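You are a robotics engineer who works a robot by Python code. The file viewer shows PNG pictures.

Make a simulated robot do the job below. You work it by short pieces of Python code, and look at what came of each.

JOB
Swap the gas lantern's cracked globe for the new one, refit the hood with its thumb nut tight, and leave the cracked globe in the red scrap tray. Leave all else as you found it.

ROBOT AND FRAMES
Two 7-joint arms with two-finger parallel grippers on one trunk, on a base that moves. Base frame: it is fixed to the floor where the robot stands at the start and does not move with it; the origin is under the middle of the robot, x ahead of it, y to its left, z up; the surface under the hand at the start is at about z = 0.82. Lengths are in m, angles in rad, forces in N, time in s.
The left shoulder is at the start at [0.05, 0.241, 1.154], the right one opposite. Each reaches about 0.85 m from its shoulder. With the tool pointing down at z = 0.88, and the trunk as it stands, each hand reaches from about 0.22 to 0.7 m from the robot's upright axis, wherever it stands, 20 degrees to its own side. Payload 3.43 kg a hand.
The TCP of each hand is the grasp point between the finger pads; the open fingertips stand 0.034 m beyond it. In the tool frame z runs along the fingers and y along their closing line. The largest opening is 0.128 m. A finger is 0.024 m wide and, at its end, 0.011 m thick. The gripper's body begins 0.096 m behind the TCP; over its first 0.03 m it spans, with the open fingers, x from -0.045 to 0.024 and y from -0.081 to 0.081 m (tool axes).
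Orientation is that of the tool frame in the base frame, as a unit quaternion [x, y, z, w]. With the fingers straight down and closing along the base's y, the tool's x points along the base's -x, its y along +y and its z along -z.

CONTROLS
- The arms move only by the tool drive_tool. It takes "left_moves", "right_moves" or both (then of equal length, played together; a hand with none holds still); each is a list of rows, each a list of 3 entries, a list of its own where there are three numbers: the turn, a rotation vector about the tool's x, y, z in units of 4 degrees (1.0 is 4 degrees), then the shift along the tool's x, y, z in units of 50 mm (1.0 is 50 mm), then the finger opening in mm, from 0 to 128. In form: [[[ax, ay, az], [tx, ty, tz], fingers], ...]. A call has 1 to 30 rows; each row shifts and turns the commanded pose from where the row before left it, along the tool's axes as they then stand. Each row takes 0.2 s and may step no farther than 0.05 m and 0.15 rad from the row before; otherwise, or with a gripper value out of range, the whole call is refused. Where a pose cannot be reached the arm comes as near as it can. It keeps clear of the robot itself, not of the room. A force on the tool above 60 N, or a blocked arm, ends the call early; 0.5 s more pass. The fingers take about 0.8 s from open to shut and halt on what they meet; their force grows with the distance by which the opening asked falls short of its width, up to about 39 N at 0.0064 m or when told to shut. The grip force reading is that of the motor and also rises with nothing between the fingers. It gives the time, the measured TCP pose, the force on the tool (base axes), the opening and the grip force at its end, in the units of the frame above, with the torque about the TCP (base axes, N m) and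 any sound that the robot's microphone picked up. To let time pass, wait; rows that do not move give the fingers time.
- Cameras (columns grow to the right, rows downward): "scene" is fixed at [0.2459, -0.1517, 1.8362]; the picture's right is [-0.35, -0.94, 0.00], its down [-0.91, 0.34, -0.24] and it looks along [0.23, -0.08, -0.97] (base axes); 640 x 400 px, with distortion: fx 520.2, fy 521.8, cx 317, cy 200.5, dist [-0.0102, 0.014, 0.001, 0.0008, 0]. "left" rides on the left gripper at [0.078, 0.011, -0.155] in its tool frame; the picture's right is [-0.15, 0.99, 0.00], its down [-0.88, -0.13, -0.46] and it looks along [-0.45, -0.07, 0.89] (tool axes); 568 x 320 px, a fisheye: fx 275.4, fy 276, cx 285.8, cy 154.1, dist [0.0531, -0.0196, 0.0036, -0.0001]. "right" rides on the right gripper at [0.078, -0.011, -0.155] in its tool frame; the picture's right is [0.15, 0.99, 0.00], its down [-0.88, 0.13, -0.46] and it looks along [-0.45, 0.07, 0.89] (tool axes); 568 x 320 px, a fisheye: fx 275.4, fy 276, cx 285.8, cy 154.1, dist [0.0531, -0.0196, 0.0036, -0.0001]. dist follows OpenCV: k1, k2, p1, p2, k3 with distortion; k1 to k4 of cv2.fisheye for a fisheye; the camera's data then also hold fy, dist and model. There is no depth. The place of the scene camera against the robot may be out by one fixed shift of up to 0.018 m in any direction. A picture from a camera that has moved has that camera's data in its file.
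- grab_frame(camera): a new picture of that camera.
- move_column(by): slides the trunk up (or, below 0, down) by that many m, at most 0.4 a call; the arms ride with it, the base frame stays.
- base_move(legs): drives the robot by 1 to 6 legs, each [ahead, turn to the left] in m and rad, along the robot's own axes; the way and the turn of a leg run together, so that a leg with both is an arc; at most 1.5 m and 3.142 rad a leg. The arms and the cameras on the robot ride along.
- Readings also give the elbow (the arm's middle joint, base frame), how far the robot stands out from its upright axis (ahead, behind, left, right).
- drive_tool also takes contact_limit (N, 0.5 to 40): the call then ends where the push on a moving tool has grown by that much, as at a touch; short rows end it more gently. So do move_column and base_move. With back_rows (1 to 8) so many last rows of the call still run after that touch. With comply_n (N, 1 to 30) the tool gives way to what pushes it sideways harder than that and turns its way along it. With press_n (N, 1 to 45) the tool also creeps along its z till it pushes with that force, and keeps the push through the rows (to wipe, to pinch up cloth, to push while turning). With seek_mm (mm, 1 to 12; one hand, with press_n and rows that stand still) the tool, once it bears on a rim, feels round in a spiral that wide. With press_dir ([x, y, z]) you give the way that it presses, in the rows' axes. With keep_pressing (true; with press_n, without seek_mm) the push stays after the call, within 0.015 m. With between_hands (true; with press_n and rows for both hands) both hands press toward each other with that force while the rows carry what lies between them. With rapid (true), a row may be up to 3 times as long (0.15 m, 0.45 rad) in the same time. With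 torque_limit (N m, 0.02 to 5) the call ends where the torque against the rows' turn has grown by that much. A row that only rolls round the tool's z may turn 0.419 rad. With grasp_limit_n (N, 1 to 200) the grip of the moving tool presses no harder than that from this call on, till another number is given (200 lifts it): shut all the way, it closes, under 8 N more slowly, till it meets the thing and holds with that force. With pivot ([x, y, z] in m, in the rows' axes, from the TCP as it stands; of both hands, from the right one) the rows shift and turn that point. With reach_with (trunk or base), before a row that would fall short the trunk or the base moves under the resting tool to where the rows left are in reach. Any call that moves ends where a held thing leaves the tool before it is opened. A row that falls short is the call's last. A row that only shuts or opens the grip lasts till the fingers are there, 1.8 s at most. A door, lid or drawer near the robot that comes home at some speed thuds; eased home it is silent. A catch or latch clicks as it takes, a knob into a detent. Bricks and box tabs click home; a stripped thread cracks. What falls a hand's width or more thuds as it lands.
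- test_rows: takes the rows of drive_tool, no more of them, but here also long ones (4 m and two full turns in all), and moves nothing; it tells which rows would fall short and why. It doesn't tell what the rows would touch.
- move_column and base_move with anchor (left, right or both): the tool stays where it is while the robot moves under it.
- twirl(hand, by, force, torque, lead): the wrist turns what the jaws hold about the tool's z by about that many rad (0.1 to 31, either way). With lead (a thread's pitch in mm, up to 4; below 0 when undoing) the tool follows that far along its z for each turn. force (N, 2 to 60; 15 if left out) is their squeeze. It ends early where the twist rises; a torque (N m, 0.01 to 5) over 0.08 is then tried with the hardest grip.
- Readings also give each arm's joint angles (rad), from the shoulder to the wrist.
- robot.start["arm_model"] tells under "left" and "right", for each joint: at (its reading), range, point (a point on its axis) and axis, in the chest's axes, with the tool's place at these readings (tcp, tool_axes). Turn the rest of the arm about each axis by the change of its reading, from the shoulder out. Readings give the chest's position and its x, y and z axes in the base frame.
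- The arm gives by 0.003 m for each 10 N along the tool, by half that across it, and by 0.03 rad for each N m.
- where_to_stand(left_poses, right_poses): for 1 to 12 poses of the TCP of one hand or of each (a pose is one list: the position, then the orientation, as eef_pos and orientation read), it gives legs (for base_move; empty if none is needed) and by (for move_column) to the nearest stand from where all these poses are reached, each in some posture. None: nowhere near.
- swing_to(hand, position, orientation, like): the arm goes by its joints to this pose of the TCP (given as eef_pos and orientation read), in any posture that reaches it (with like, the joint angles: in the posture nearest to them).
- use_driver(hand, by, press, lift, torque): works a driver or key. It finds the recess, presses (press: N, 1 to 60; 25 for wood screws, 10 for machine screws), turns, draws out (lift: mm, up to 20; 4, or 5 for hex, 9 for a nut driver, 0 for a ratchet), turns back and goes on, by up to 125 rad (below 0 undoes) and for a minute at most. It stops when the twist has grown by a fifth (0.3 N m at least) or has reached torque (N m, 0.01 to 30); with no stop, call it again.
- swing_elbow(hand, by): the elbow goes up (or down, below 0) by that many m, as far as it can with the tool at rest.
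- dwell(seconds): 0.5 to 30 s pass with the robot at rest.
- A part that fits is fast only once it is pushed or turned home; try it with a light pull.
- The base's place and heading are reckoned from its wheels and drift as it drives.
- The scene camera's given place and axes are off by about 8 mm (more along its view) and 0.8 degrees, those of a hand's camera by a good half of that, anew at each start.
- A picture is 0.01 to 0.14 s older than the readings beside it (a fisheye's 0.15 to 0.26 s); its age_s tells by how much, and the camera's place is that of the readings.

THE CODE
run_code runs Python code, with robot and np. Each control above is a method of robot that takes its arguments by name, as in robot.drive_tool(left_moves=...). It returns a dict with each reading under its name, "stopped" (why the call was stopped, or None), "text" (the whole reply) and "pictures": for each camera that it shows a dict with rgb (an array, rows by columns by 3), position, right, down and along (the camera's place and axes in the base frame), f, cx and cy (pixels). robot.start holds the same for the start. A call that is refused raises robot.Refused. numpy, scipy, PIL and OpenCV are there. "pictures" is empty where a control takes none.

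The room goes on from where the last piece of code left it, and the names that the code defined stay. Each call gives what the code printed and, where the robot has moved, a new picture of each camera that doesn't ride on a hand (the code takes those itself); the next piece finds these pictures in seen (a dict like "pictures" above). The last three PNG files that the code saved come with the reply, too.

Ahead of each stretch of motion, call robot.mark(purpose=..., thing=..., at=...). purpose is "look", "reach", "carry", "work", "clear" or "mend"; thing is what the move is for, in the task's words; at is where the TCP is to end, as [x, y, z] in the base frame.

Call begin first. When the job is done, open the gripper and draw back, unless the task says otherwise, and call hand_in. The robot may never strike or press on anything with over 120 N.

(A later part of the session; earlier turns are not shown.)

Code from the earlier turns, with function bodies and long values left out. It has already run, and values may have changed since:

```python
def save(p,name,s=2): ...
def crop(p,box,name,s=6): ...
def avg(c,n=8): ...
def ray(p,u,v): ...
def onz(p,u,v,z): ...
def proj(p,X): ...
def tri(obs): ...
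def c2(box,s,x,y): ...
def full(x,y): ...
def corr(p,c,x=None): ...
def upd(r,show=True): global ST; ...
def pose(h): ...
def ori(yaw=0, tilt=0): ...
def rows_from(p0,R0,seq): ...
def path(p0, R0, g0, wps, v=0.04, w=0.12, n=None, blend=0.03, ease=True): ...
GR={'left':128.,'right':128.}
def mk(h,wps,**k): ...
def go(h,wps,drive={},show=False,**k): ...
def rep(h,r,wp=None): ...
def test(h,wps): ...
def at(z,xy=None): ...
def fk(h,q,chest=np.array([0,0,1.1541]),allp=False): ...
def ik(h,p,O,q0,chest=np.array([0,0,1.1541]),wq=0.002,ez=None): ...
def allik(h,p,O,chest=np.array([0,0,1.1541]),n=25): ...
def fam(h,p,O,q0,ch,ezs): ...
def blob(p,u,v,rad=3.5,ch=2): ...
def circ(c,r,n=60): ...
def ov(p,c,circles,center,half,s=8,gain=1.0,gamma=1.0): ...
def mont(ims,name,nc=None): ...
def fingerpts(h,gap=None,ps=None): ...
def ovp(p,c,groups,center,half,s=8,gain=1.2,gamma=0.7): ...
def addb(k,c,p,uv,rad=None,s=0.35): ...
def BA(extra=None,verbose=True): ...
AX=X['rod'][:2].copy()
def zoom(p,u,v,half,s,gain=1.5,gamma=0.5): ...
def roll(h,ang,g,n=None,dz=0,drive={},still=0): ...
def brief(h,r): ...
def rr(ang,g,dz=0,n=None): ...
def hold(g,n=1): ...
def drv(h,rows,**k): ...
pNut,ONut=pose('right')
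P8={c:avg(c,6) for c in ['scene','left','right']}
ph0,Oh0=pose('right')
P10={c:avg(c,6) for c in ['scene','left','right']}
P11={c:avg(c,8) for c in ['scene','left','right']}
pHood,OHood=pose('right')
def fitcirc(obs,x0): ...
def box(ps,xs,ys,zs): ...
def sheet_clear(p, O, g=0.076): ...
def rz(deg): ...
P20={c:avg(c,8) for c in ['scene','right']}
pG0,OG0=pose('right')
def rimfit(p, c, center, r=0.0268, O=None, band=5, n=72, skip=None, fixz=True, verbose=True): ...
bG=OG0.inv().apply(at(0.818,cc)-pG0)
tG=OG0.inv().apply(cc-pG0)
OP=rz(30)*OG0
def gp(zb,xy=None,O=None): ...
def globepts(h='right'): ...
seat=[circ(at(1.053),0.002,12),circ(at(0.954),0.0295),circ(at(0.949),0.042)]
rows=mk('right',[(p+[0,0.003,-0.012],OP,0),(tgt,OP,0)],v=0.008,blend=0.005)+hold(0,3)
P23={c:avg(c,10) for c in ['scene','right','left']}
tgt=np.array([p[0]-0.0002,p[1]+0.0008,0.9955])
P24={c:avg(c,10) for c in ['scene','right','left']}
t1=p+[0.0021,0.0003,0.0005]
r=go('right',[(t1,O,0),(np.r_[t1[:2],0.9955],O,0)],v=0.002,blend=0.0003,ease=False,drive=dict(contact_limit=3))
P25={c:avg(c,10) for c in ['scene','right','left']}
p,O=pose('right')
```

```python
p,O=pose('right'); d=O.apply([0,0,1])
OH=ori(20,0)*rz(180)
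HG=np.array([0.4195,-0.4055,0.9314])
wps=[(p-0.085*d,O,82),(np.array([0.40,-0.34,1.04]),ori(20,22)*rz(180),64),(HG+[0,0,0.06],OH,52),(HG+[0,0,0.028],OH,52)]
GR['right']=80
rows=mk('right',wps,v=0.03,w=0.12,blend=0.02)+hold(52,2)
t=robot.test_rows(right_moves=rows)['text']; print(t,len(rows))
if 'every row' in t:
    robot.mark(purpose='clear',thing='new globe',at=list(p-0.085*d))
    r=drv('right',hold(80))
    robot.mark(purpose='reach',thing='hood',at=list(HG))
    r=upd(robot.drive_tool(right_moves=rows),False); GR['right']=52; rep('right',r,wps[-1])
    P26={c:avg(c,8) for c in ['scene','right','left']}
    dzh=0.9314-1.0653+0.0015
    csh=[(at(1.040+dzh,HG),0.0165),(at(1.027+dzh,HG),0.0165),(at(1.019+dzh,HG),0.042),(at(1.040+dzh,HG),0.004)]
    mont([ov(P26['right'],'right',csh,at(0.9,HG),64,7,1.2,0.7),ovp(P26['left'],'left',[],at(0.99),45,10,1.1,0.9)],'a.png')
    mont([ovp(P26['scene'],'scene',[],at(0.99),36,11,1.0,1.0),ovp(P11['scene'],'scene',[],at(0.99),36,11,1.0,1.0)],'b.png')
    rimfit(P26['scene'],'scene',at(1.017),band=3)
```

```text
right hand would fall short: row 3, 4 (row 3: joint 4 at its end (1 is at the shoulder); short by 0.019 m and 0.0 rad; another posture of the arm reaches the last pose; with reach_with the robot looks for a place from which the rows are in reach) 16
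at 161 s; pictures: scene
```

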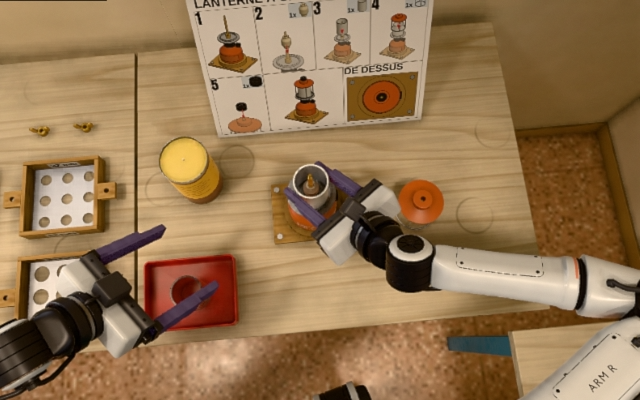

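```python
e=np.array([np.cos(np.radians(22)),np.sin(np.radians(22)),0])
wps=[(p-0.066*e+[0,0,0.05],ori(22,33)*rz(180),82),(np.array([0.41,-0.33,1.05]),ori(20,15)*rz(180),64),(HG+[0,0,0.07],OH,52),(HG+[0,0,0.028],OH,52)]
GR['right']=80
seq=path(p,O,80,wps,v=0.03,w=0.11,blend=0.015)
for a,b,g in seq[:8]:
    fp=fingerpts('right',g/1000,(a,b)); print(np.round(a,3),round(np.hypot(*(fp[:,:2]-AX).T).min(),3),round(fp[:,2].min(),3))
rows=rows_from(p,O,seq)+hold(52,2)
t=robot.test_rows(right_moves=rows)['text']; print(t,len(rows))
if 'every row' in t:
    robot.mark(purpose='clear',thing='new globe',at=list(wps[0][0]))
    r=drv('right',hold(80))
    robot.mark(purpose='reach',thing='hood',at=list(HG))
    r=upd(robot.drive_tool(right_moves=rows),False); GR['right']=52; rep('right',r,wps[-1])
    P26={c:avg(c,8) for c in ['scene','right','left']}
    dzh=0.9314-1.0653+0.0015
    csh=[(at(1.040+dzh,HG),0.0165),(at(1.027+dzh,HG),0.0165),(at(1.019+dzh,HG),0.042),(at(1.040+dzh,HG),0.004)]
    mont([ov(P26['right'],'right',csh,at(0.9,HG),64,7,1.2,0.7),ovp(P26['left'],'left',[],at(0.99),45,10,1.1,0.9)],'a.png')
    mont([ovp(P26['scene'],'scene',[],at(0.99),36,11,1.0,1.0),ovp(P11['scene'],'scene',[],at(0.99),36,11,1.0,1.0)],'b.png')
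    rimfit(P26['scene'],'scene',at(1.017),band=3)
```

```text
[ 0.47  -0.222  1.009] 0.04 0.979
[ 0.453 -0.229  1.024] 0.04 0.991
[ 0.435 -0.236  1.038] 0.047 1.004
[ 0.42  -0.247  1.05 ] 0.057 1.014
[ 0.416 -0.274  1.051] 0.061 1.015
[ 0.413 -0.303  1.05 ] 0.077 1.014
[ 0.411 -0.332  1.047] 0.099 1.011
[ 0.413 -0.357  1.033] 0.119 0.997
every row is in reach 14
t 161.3 None [ 0.48   -0.2185  1.0014] yaw 0.376 F [-0.26, -0.19, 0.09] T [-0.01, 0.0, -0.01] gap 0.0798 grip 0.0 j7 1.155 []
right t 164.4 stop None pos [ 0.4197 -0.4055  0.9615] F [-0.2, 0.6, 0.2] T [0.0, -0.03, 0.04] gap 0.0541 grip 0.1 
   q [1.688, 1.307, -1.749, 1.829, -1.559, 1.503, 0.164] elbow [0.1487, -0.5361, 1.22] chest [-0.0013, 0.0009, 1.2097] ('err mm', array([0.2, 0. , 2.1]), 'deg', array([-0.11, -0.02,  0.39]))
   > right joints allow a turn about the tool's z of: [2.793, -3.142]
rim [ 0.4865 -0.2164  1.017 ] r 0.02769 n 72 rms 0.00037
at 164 s; pictures: scene, a.png, b.png
```

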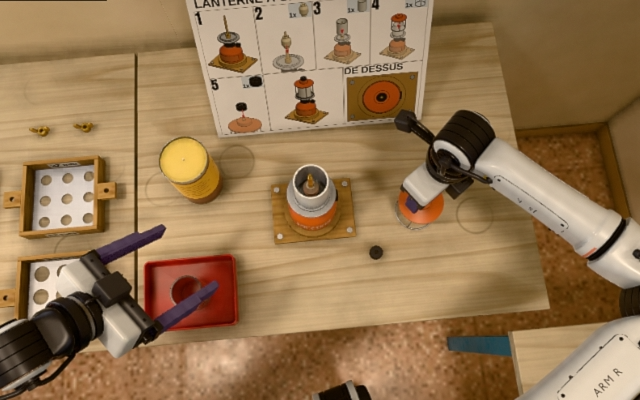

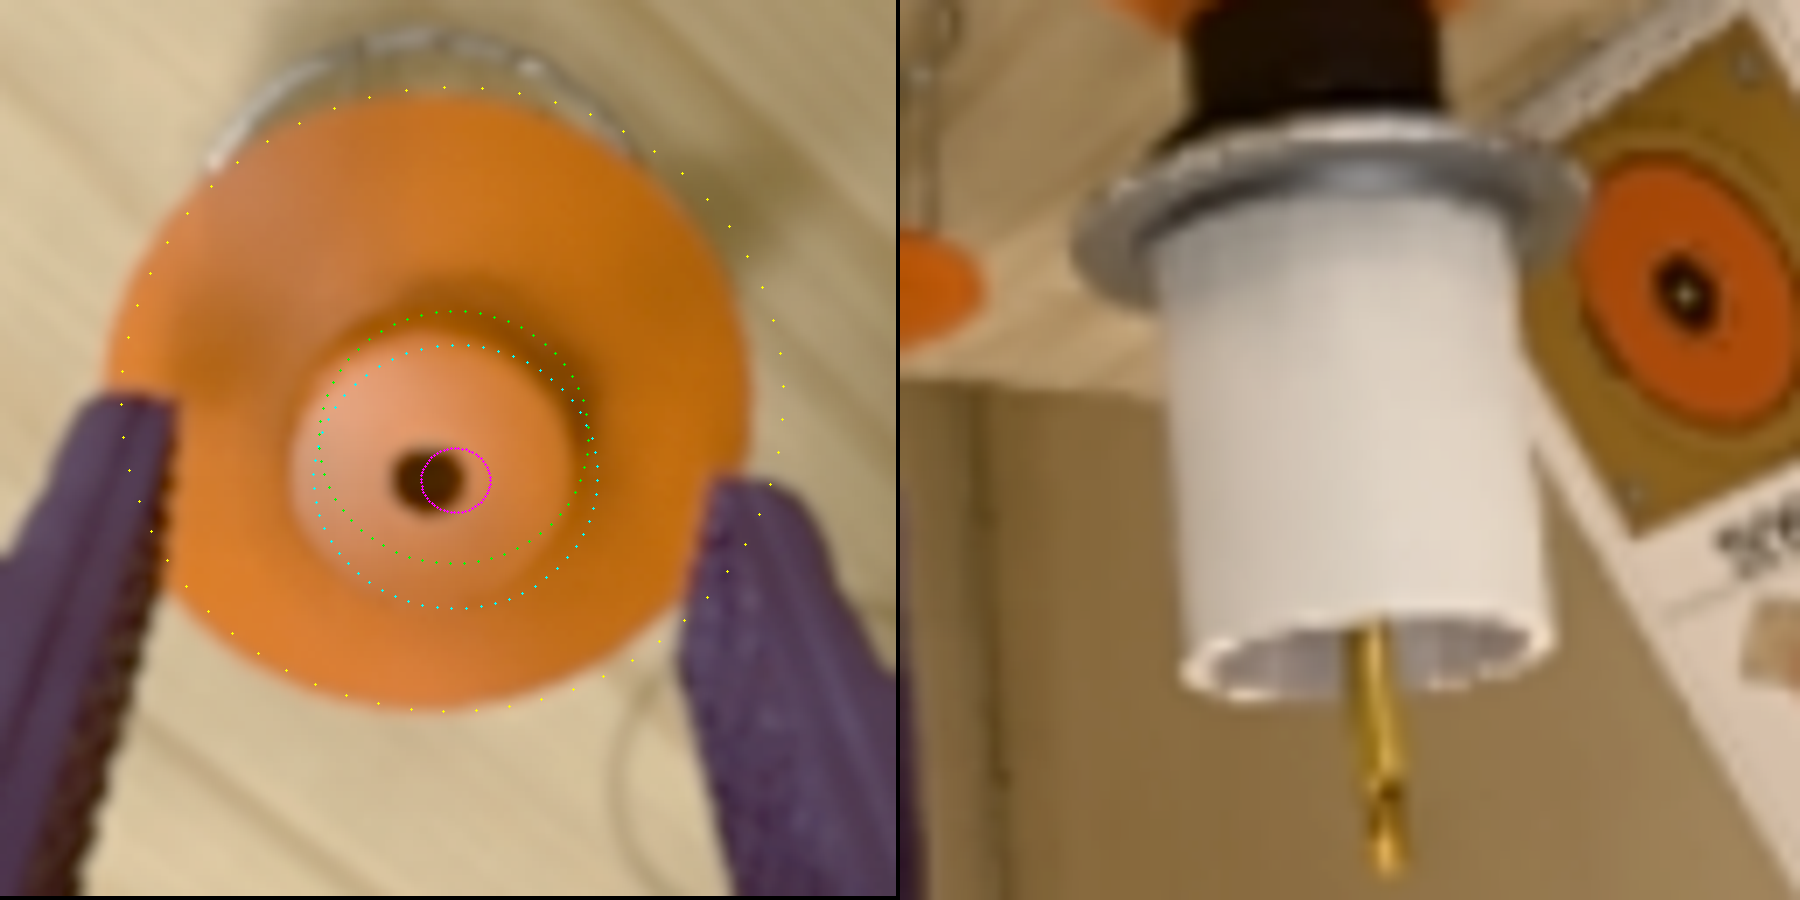

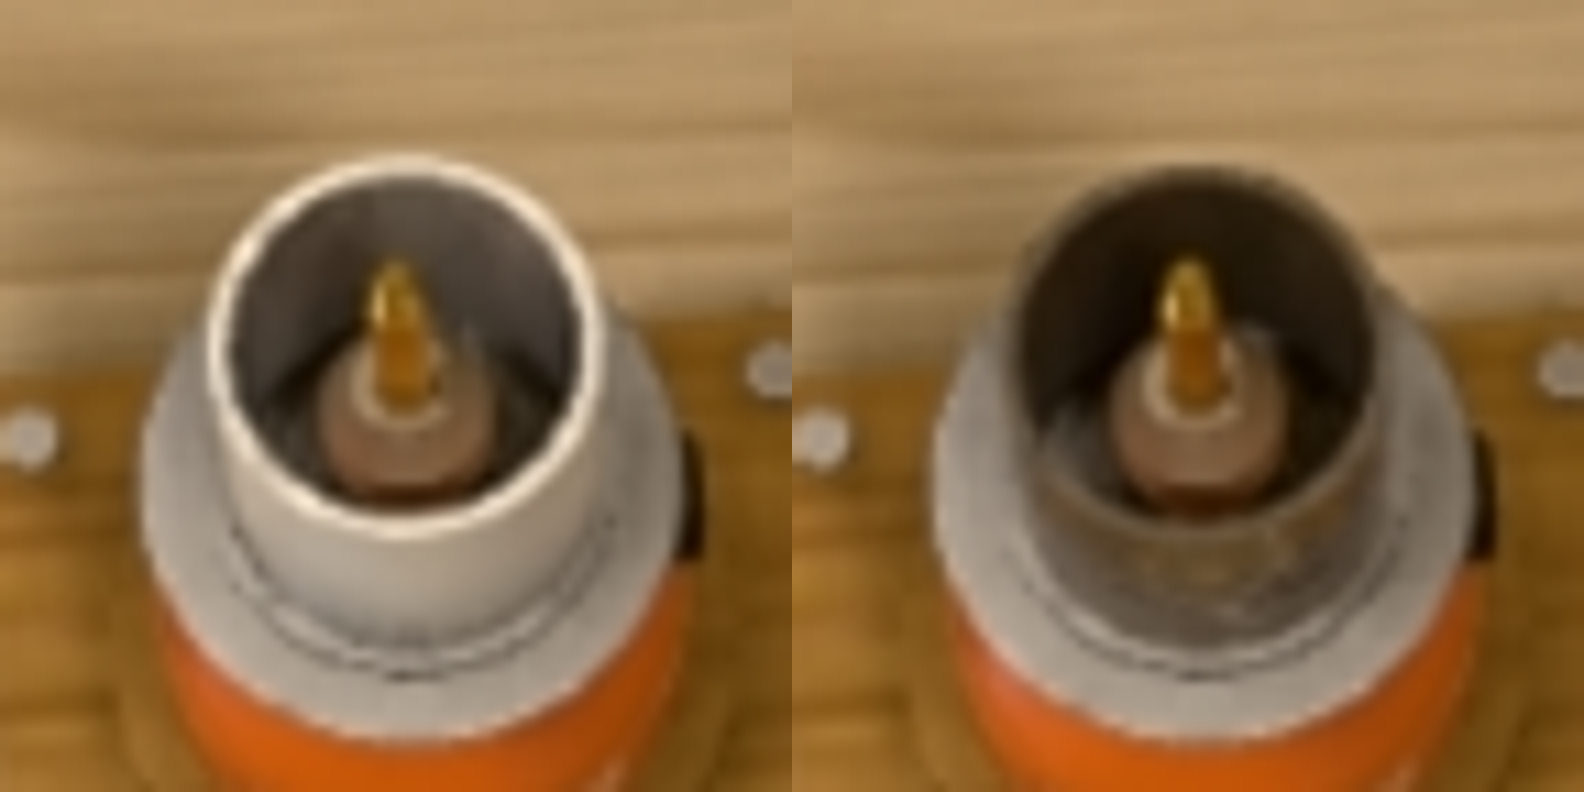

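```python
def camintool(pic,ps):
    p,O=ps; return O.inv().apply(pic['position']-p),O.inv().apply(pic['along']),O.inv().apply(pic['right'])
print(camintool(P26['right'],pose('right')));print(camintool(P8['right'],(ph0,Oh0)));print(camintool(P11['right'],(pHood,OHood)));print(camintool(P20['right'],(pG0,OG0)))
def dark(p,u,v,rad=7):
    q=dict(p); q['rgb']=255-p['rgb']; return blob(q,u,v,rad,0)
print('hole P11',dark(P11['right'],286.7,142,9),'P10',dark(P10['right'],286.7,142,9))
u,v=proj(corr(P26['right'],'right'),at(1.040+dzh,HG))[0]; print(u,v,dark(P26['right'],u-4,v,8))
p,O=pose('right')
mont([ovp(P26['right'],'right',[fingerpts('right'),p+O.apply([[0,0,z] for z in np.linspace(0.02,0.06,9)])],at(0.9,HG),64,7)],'a.png')
```

```text
(array([ 0.0782, -0.0135, -0.1553]), array([-0.4504,  0.0664,  0.8903]), array([ 0.1453,  0.9894, -0.0002]))
(array([ 0.0775, -0.0114, -0.1559]), array([-0.4501,  0.0688,  0.8904]), array([ 0.1476,  0.9891, -0.0018]))
(array([ 0.0769, -0.0093, -0.1572]), array([-0.4475,  0.0647,  0.8919]), array([0.1465, 0.9892, 0.0018]))
(array([ 0.0789, -0.0127, -0.1561]), array([-0.4515,  0.0683,  0.8897]), array([ 0.1471,  0.9891, -0.0013]))
hole P11 (286.6814196875474, 141.97406340057637) P10 (287.0669140531482, 142.39104022025376)
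289.64695444439326 129.19025935360906 (285.668165034516, 129.2611574891636)
at 164 s; pictures: a.png
```

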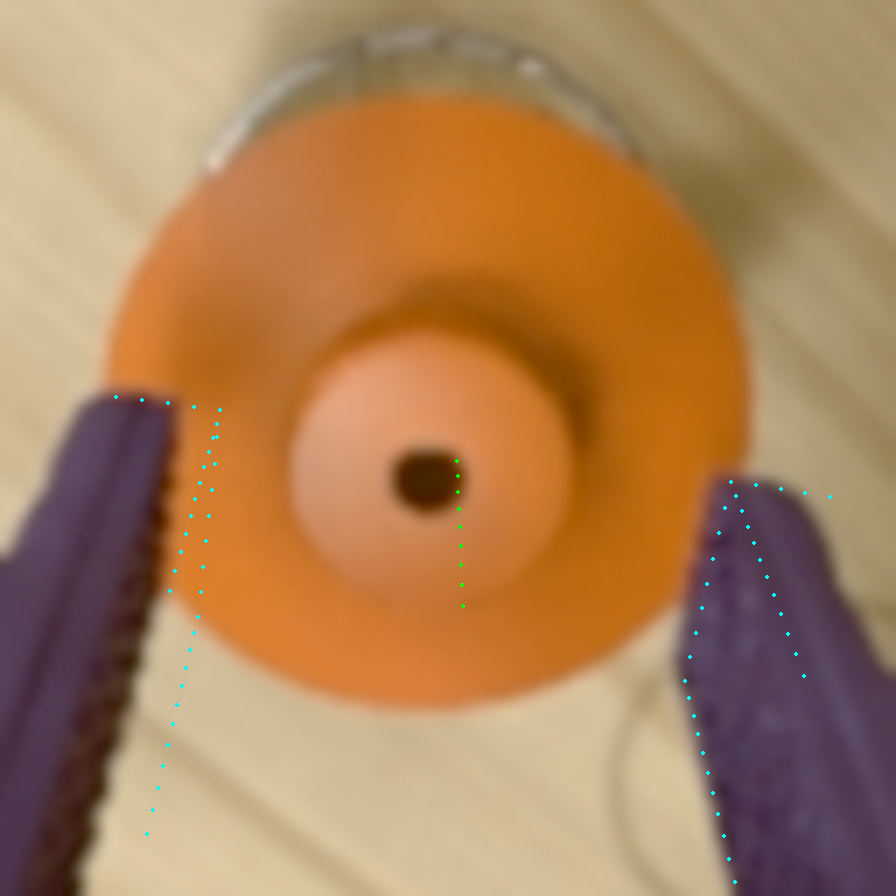

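```python
p,O=pose('right')
tgt=np.array([p[0]-0.0012,p[1]+0.0001,0.932])
r=drv('right',mk('right',[(tgt,OH,44)],v=0.015)+hold(0)+hold(0,3),grasp_limit_n=30)
P27={c:avg(c,8) for c in ['right']}
print(dark(P27['right'],286.7,142,9))
mont([zoom(P27['right'],286.7,130,64,7,1.2,0.7),zoom(P11['right'],286.7,130,64,7,1.2,0.7)],'a.png')
```

```text
t 167.0 None [ 0.4176 -0.4051  0.9291] yaw 0.346 F [-0.35, -0.04, 0.02] T [0.0, 0.02, 0.03] gap 0.0326 grip 26.5 j7 0.168 []
(286.6866184316305, 144.67708104947747)
at 167 s; pictures: scene, a.png
```

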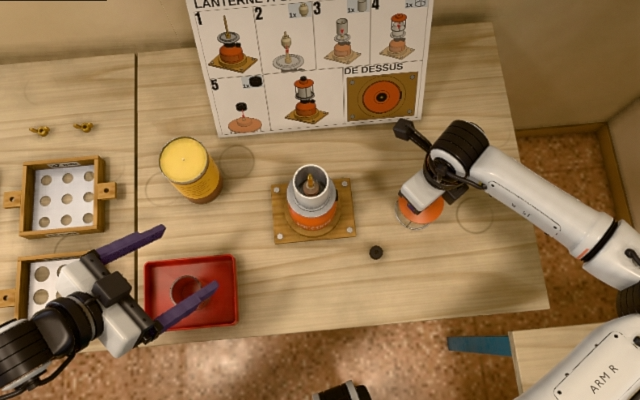

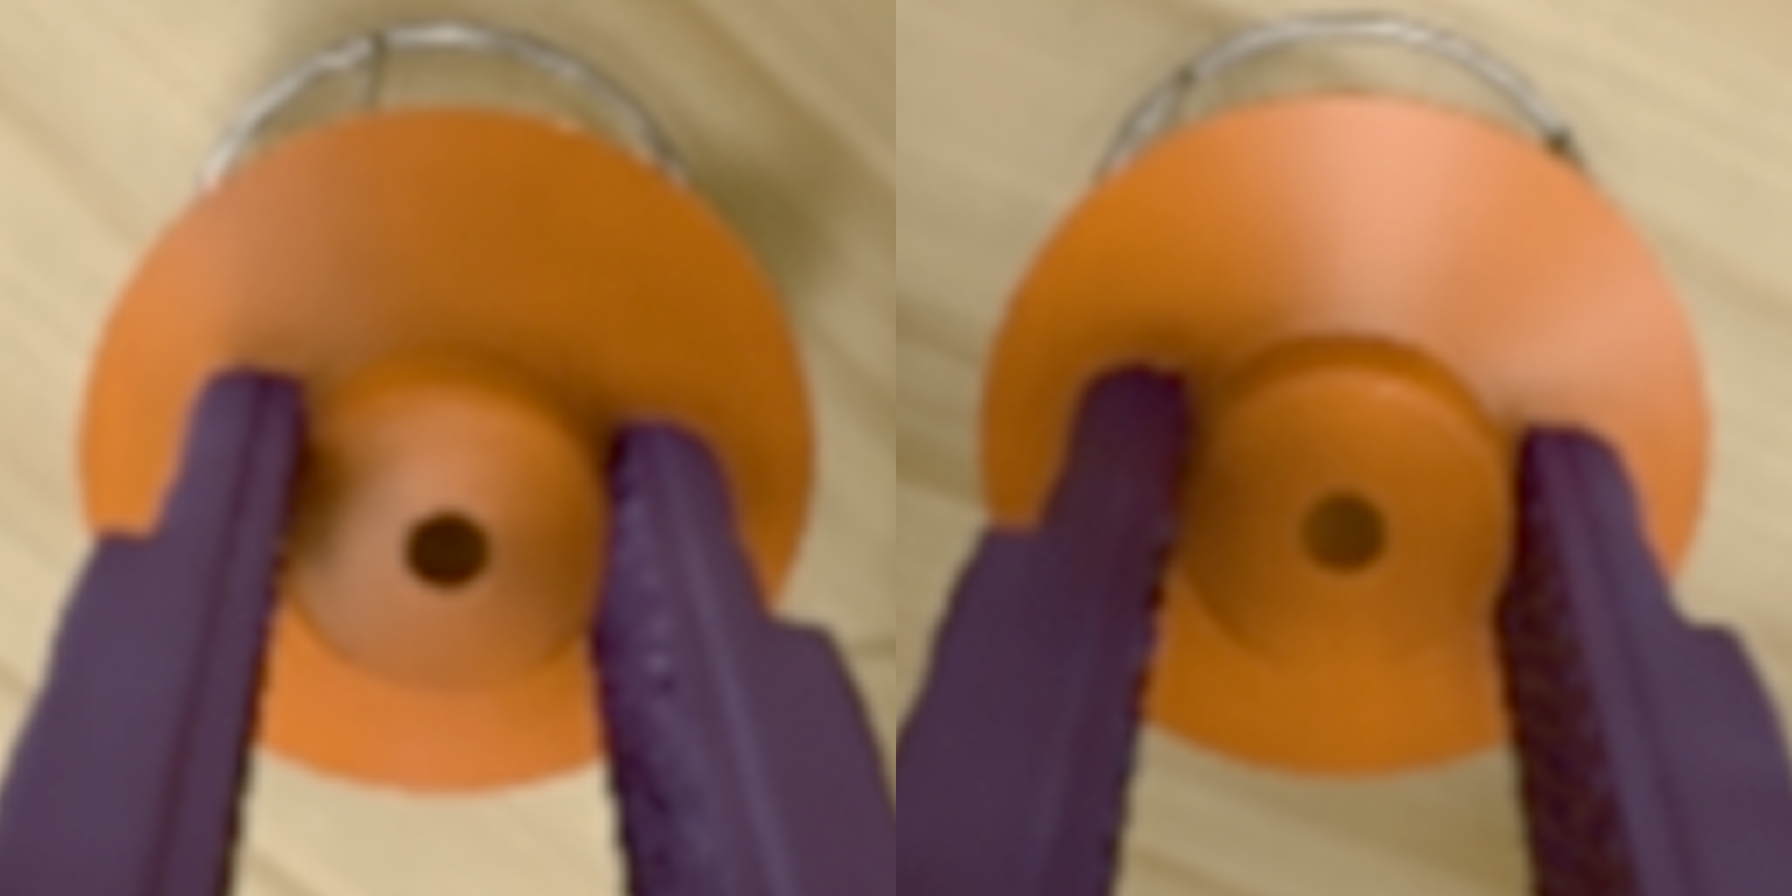

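```python
pH1,OH1=pose('right')
HT=np.array([0.4873,-0.2149])
wps=[(pH1+[0,0,0.12],OH,0),(np.array([0.44,-0.35,1.19]),OH,0),(at(1.195,HT-[0.003,0.01]),OH,0),(at(1.185,HT),OH,0),(at(1.145,HT),OH,0)]
rows=mk('right',wps,v=0.03,blend=0.02)+hold(0,3)
for a,b,g in path(pH1,OH1,0,wps,v=0.03,blend=0.02): print(np.round(a-[0,0,.111],3),round(np.hypot(*(a[:2]-AX)),3))
t=robot.test_rows(right_moves=rows)['text']; print(t,len(rows))
```

```text
[ 0.418 -0.405  0.834] 0.201
[ 0.418 -0.405  0.863] 0.201
[ 0.418 -0.405  0.892] 0.201
[ 0.418 -0.405  0.921] 0.201
[ 0.419 -0.4    0.948] 0.196
[ 0.423 -0.391  0.975] 0.186
[ 0.428 -0.38   1.002] 0.174
[ 0.432 -0.37   1.028] 0.163
[ 0.436 -0.359  1.055] 0.152
[ 0.442 -0.345  1.075] 0.136
[ 0.45 -0.32  1.08] 0.11
[ 0.46  -0.293  1.081] 0.082
[ 0.47  -0.266  1.082] 0.053
[ 0.479 -0.239  1.083] 0.024
[ 0.486 -0.219  1.072] 0.003
[ 0.487 -0.215  1.046] 0.002
[ 0.487 -0.215  1.034] 0.002
every row is in reach 20
at 167 s; pictures: scene
```

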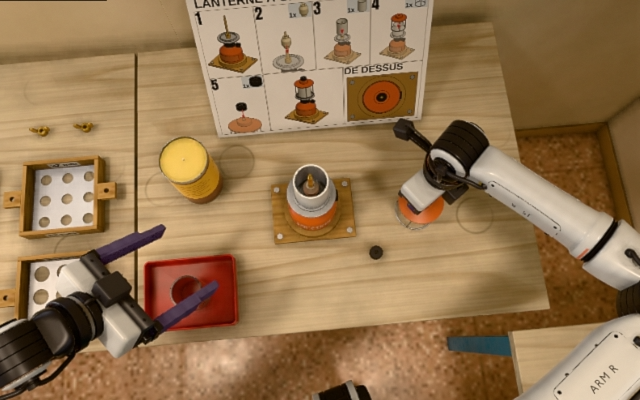

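```python
robot.mark(purpose='carry',thing='hood',at=list(at(1.063,HT)))
r=upd(robot.drive_tool(right_moves=rows),False); rep('right',r,wps[-1])
P28={c:avg(c,8) for c in ['scene','right','left']}
print(dark(P28['right'],286.7,144,9))
p,O=pose('right')
csr=[(at(p[2]-0.111),0.036),(at(p[2]-0.044),0.042),(at(1.017),0.0275),(at(0.949),0.042)]
mont([ov(P28['scene'],'scene',csr,at(1.05),45,10,1.0,1.0),ov(P28['left'],'left',csr,at(1.04),64,7,1.1,0.9)],'a.png')
mont([ov(P28['right'],'right',[],at(1.08),75,6,1.1,0.9),ov(P28['left'],'left',[],at(1.04),64,7,1.1,0.9)],'b.png')
```

```text
right t 171.1 stop None pos [ 0.4887 -0.2141  1.1442] F [0.0, -0.3, 0.0] T [-0.03, -0.01, 0.0] gap 0.0326 grip 26.3 
   q [2.061, 0.675, -1.747, 1.513, -1.201, 1.728, 0.487] elbow [0.2774, -0.421, 1.3276] chest [0.001, -0.0005, 1.2113] ('err mm', array([ 1.4,  0.8, -0.8]), 'deg', array([-0.11, -0.02, -0.3 ]))
   > right joints allow a turn about the tool's z of: [2.618, -3.491]
(286.4270746919839, 144.5705594985713)
at 171 s; pictures: scene, a.png, b.png
```

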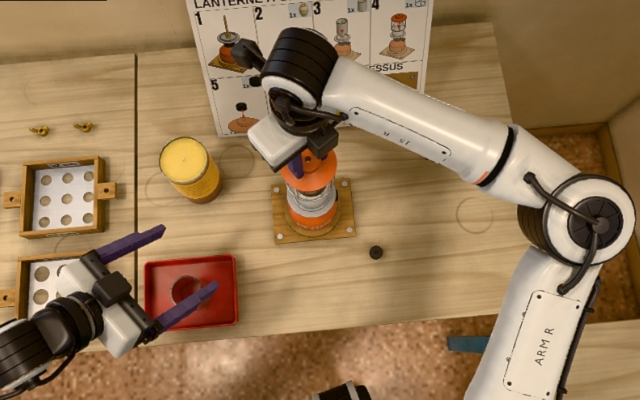

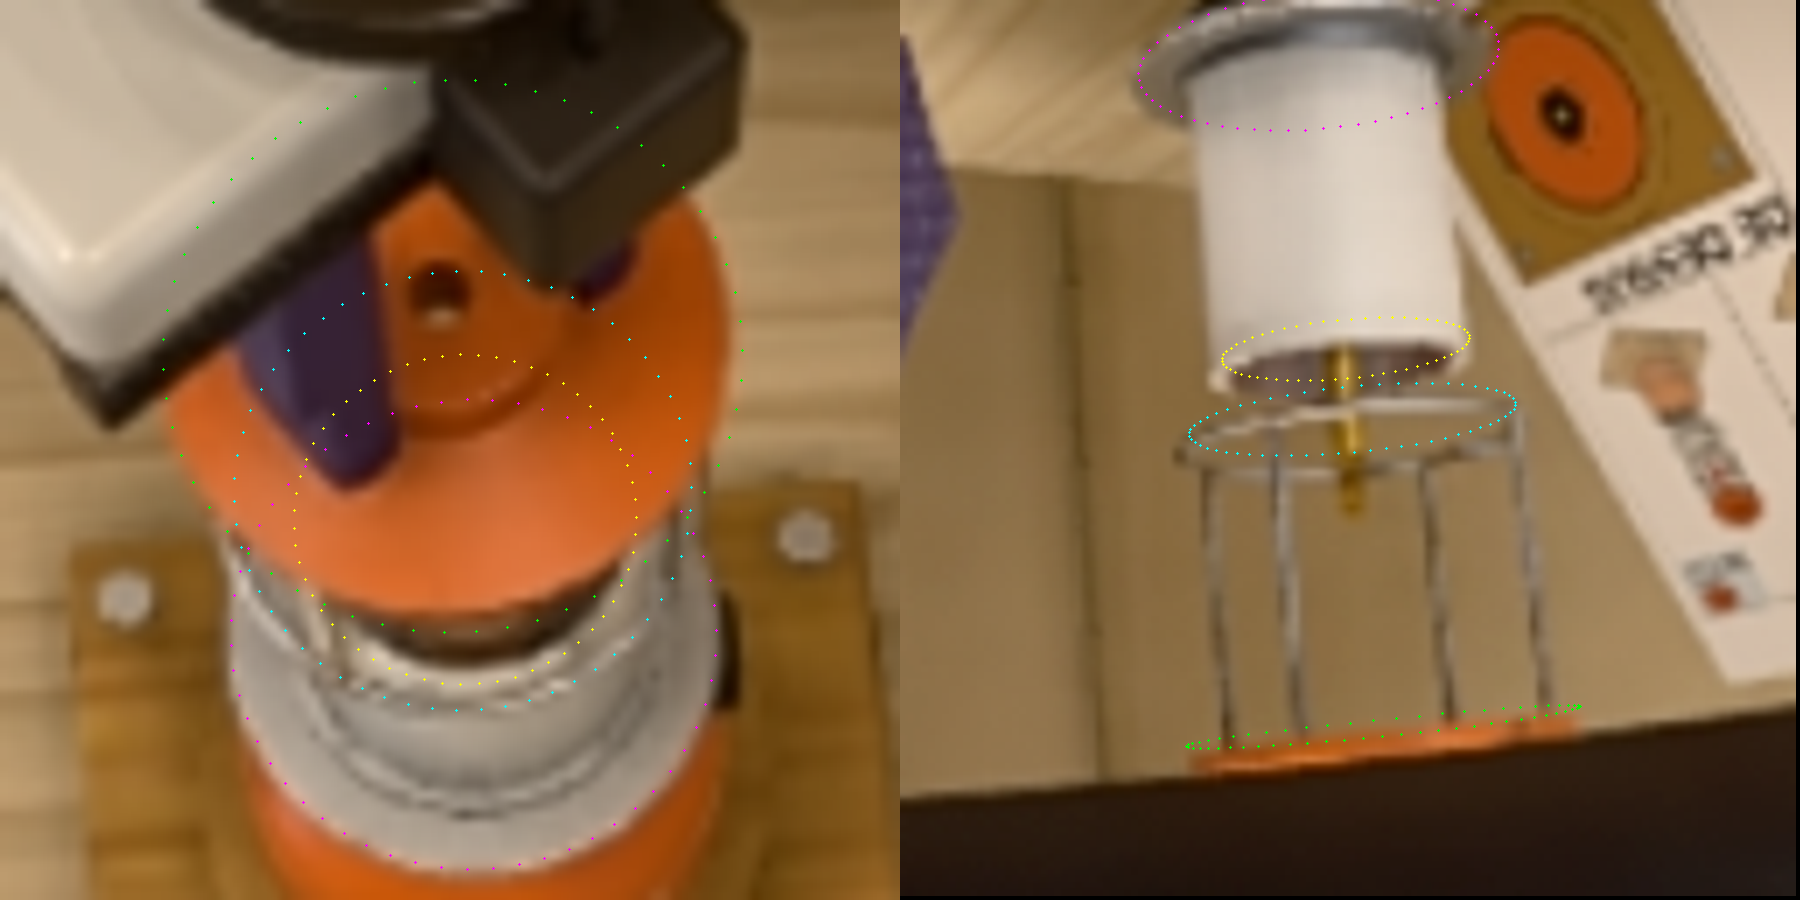

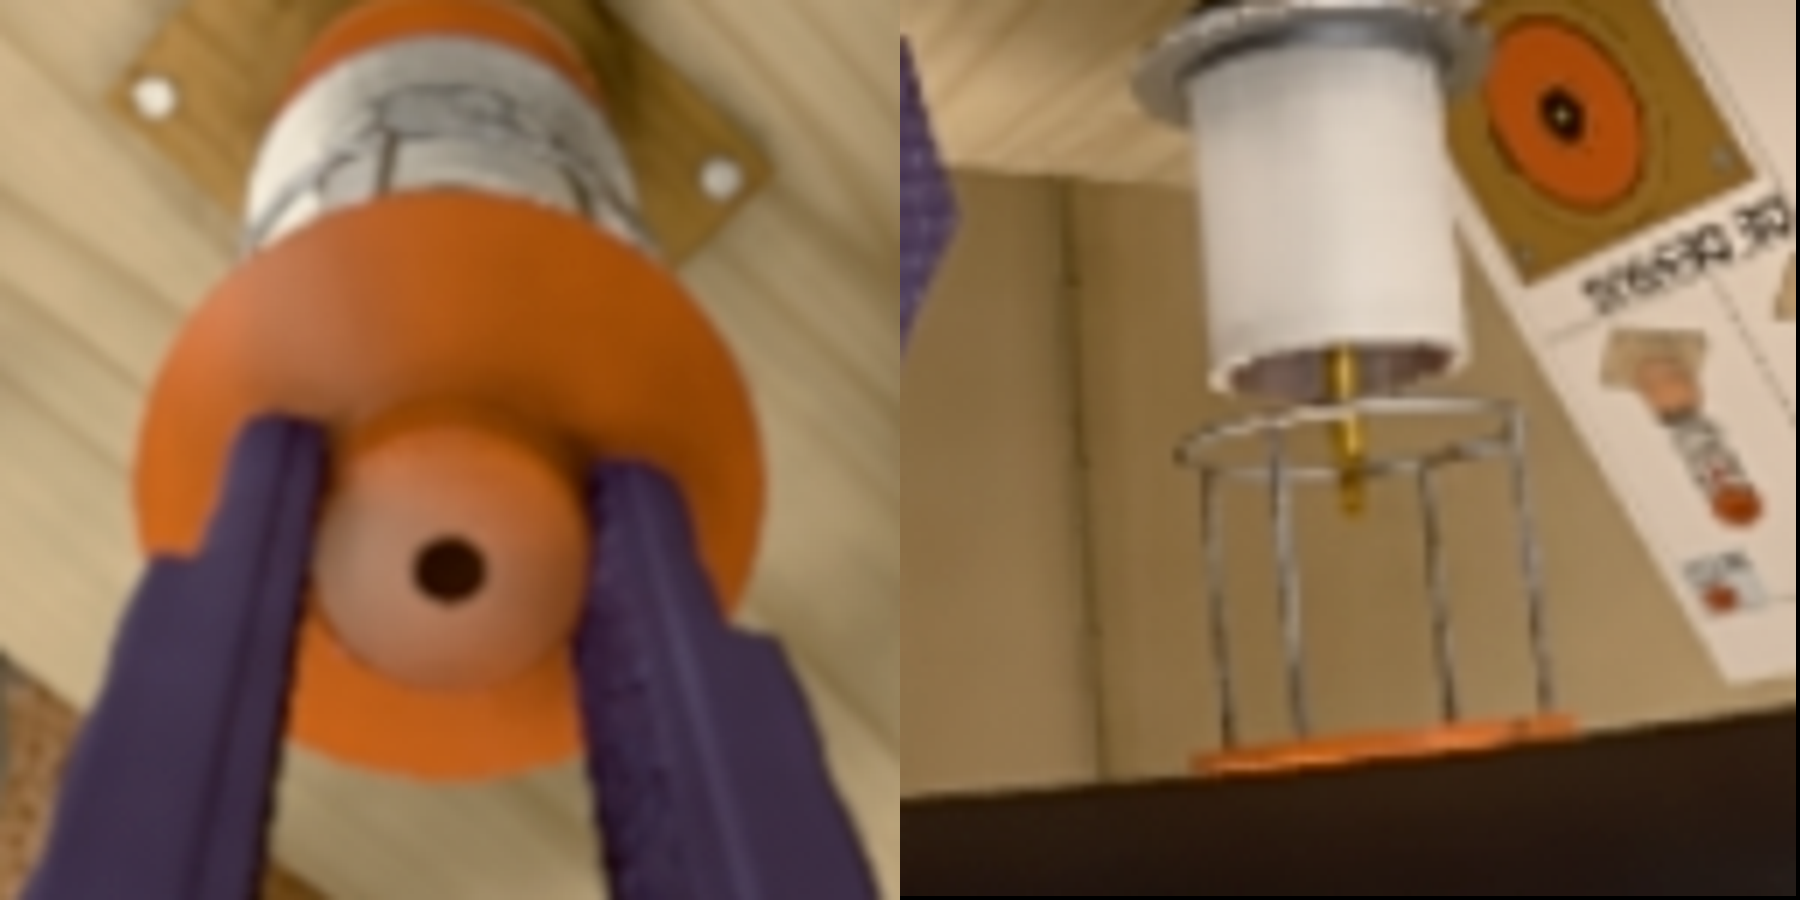

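```python
p,O=pose('right')
xy=p[:2]+[-0.0016,-0.0004]
r=go('right',[(at(1.13,xy),OH,0),(at(1.092,xy),OH,0)],v=0.005,blend=0.002,ease=False,drive=dict(contact_limit=3))
r=upd(robot.dwell(seconds=0.5),False)
P29={c:avg(c,8) for c in ['scene','right','left']}
p,O=pose('right')
csr=[(at(p[2]-0.111),0.036),(at(p[2]-0.044),0.042),(at(p[2]-0.023),0.004),(at(0.949),0.042)]
mont([ov(P29['scene'],'scene',csr,at(1.04),37,12,1.0,1.0),ov(P29['left'],'left',csr,at(1.02),50,9,1.1,0.9)],'a.png')
mont([zoom(P29['right'],286.7,144,30,14,1.3,0.6),zoom(P29['scene'],*proj(corr(P29['scene'],'scene'),at(1.065))[0],15,28,1.3,0.7)],'b.png')
```

```text
right t 173.8 stop None pos [ 0.486  -0.2141  1.0914] F [0.0, 0.5, 0.4] T [0.0, -0.02, -0.04] gap 0.0326 grip 26.5 
   q [2.0, 0.71, -1.801, 1.604, -1.25, 1.62, 0.508] elbow [0.2776, -0.4255, 1.31] chest [0.0002, 0.0003, 1.2091] ('err mm', array([-1.1,  0.4, -0.6]), 'deg', array([-0.13,  0.09,  0.28]))
   > right joints allow a turn about the tool's z of: [2.793, -3.491]
at 174 s; pictures: scene, a.png, b.png
```

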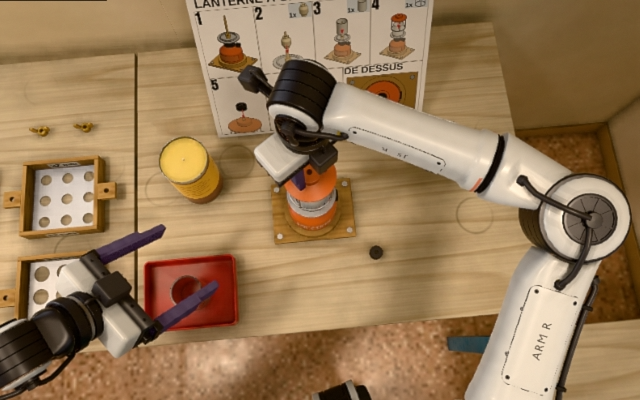

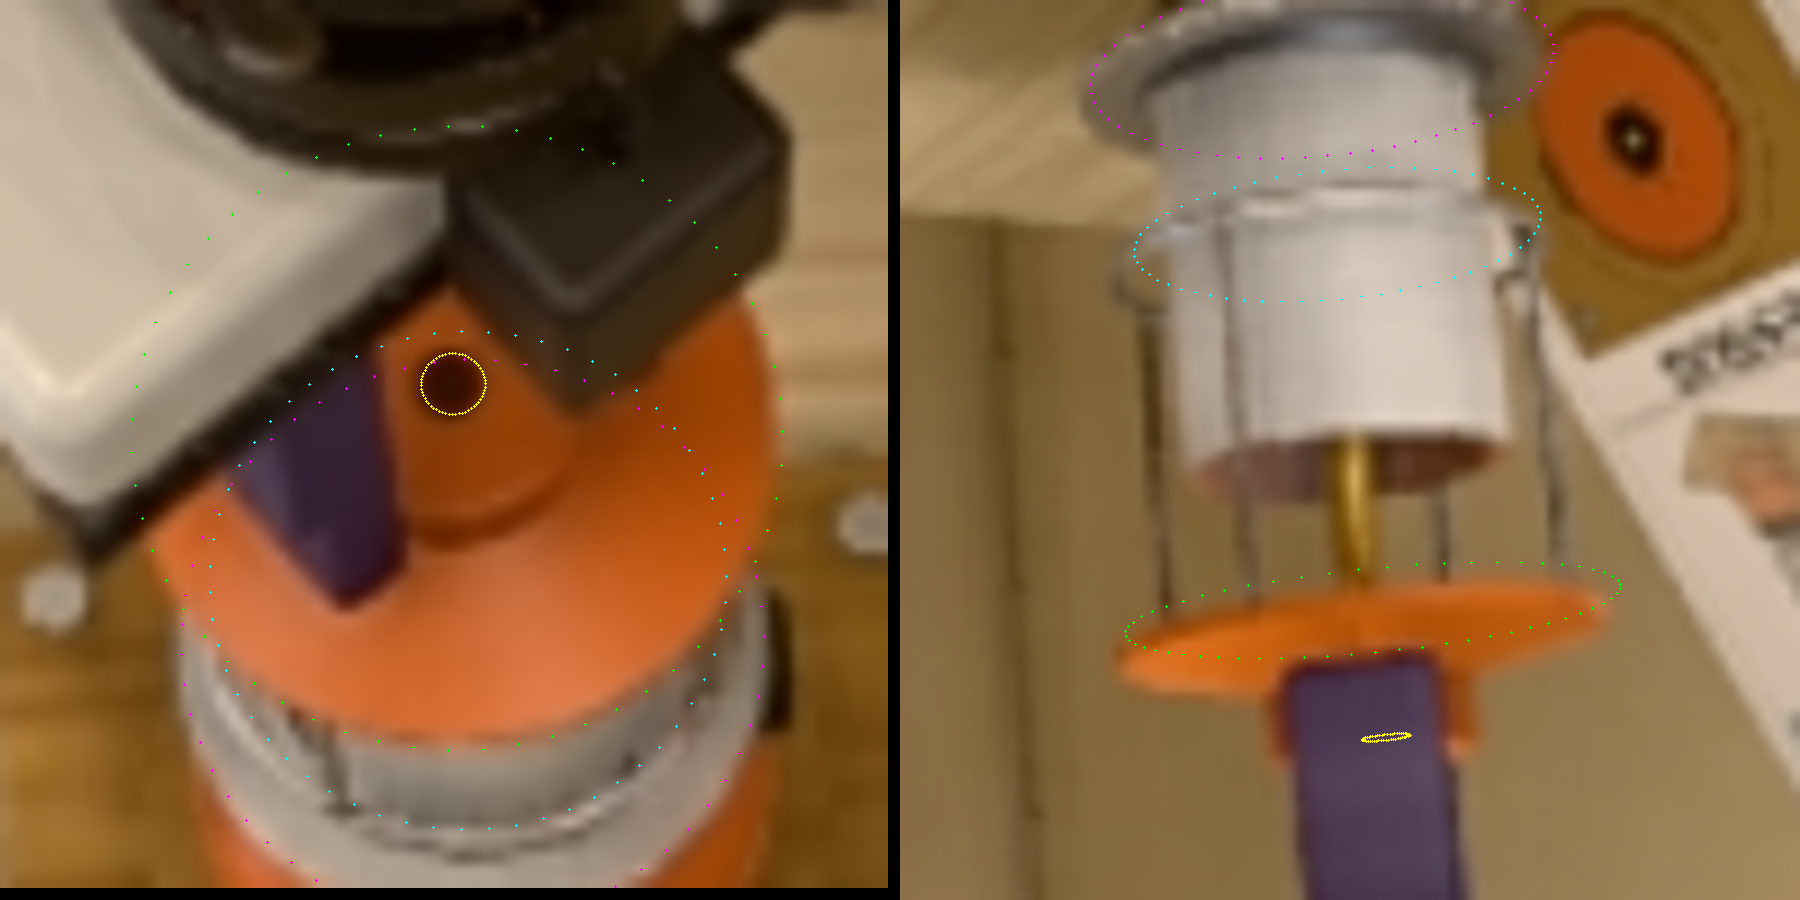

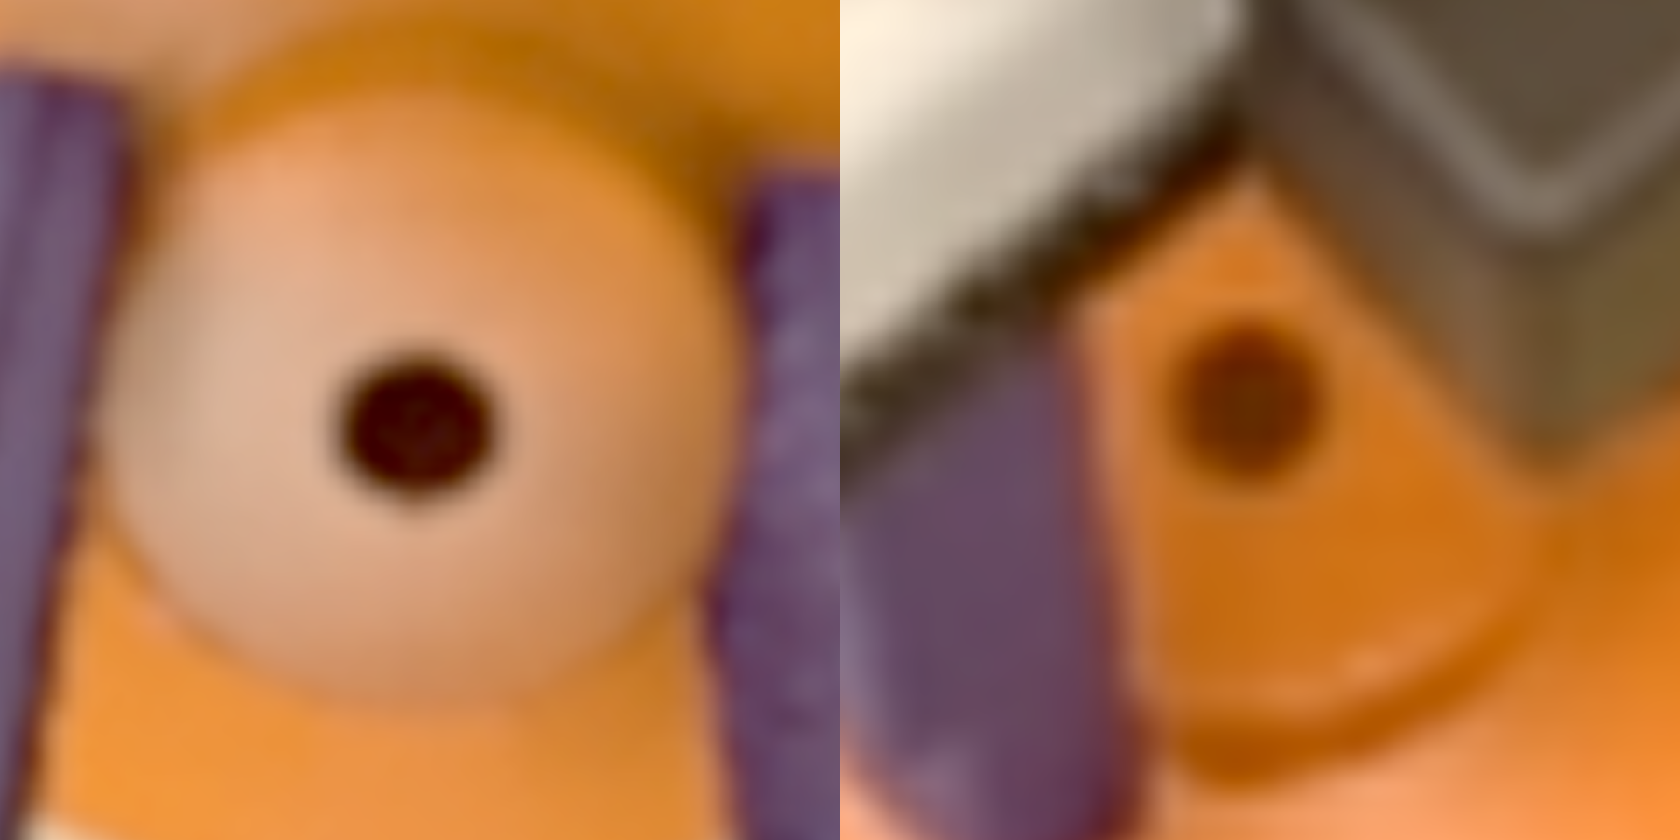

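```python
p,O=pose('right')
r=go('right',[(np.r_[p[:2],1.056],O,0)],v=0.003,ease=False,drive=dict(contact_limit=4))
P30={c:avg(c,8) for c in ['scene','right','left']}
mont([zoom(P30['right'],286.7,135,55,8,1.3,0.7),ovp(P30['left'],'left',[],at(1.0),49,9,1.1,0.9)],'a.png')
```

```text
right t 177.3 stop stopped in row 12 (right hand): the force on the tool changed by as much as was asked; the commanded pose now lies on the row's line, as far along as the tool got pos [ 0.4853 -0.2134  1.0627] F [0.6, 0.6, -0.5] T [0.03, -0.01, -0.02] gap 0.0326 grip 26.2 
   q [1.95, 0.724, -1.817, 1.635, -1.292, 1.564, 0.522] elbow [0.2809, -0.4335, 1.2916] chest [0.0001, 0.0002, 1.2091] ('err mm', array([-0.6,  1. ,  6.7]), 'deg', array([0.11, 0.02, 0.  ]))
   > right joints allow a turn about the tool's z of: [2.618, -3.491]
   > stopped in row 12 (right hand): the force on the tool changed by as much as was asked; the commanded pose now lies on the row's line, as far along as the tool got
at 177 s; pictures: scene, a.png
```

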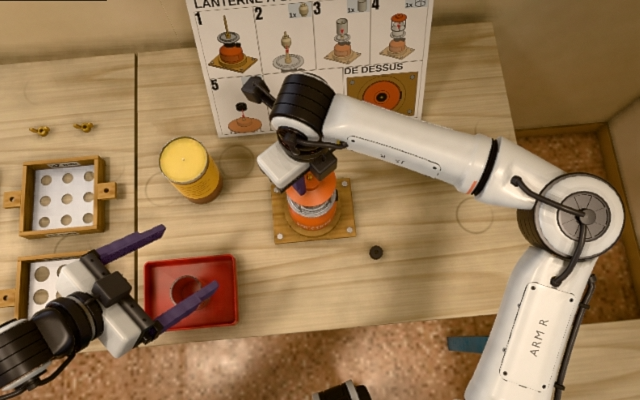

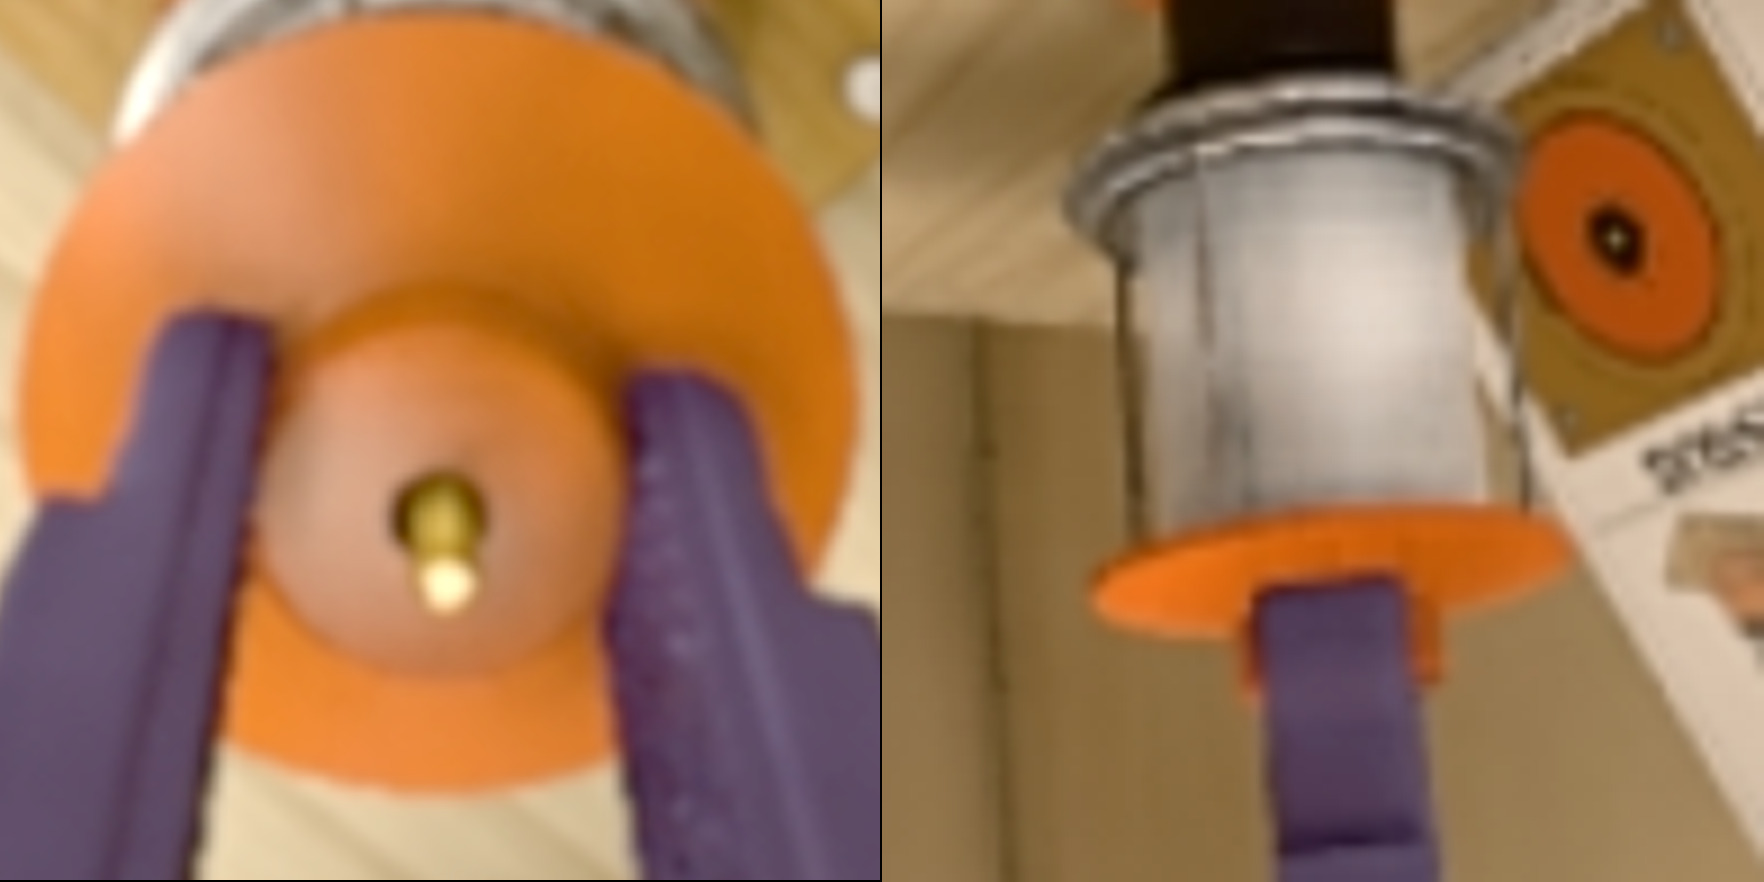

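```python
p,O=pose('right')
ON=ori(20,0)
wps=[(p+[0,0,0.045],OH*rz(-25),50),(np.array([0.385,-0.288,1.10]),OH*rz(-100),44),(at(0.98,pNut),OH*rz(-160),40),(at(0.885,pNut),ON,40)]
GR['right']=48
seq=path(p,O,48,wps,v=0.035,w=0.14,blend=0.025)
rows=rows_from(p,O,seq)+hold(40,3)
def lant_clear(p,O,g=0.05):
    E=np.concatenate([circ(at(z),r_,24) for z,r_ in [(0.86,.045),(0.9,.045),(0.93,.05),(0.95,.043),(0.98,.04),(1.02,.043),(1.04,.017),(1.053,.003)]])
    T=O.inv().apply(E-p); out=[]
    for lo,hi in [([-.024,-.067,-.15],[.024,.067,-.096]),([-.045,-.022,-.13],[0,.022,-.096]),([-.013,g/2,-.096],[.013,g/2+.02,.034]),([-.013,-g/2-.02,-.096],[.013,-g/2,.034]),([-.045,-.045,-.29],[.045,.045,-.14]),([0,-.035,-.19],[.105,.02,-.14])]:
        out.append(np.min(np.linalg.norm(np.maximum(np.maximum(np.array(lo)-T,T-np.array(hi)),0),axis=1)))
    return round(min(out),3)
print([lant_clear(a,b) for a,b,g in seq])
t=robot.test_rows(right_moves=rows)['text']; print(t,len(rows))
```

```text
[0.006, 0.012, 0.023, 0.027, 0.024, 0.023, 0.026, 0.03, 0.033, 0.036, 0.043, 0.051, 0.055, 0.05, 0.044, 0.044, 0.048, 0.053, 0.059, 0.065, 0.067, 0.056, 0.056, 0.055]
every row is in reach 27
at 177 s; pictures: scene
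```

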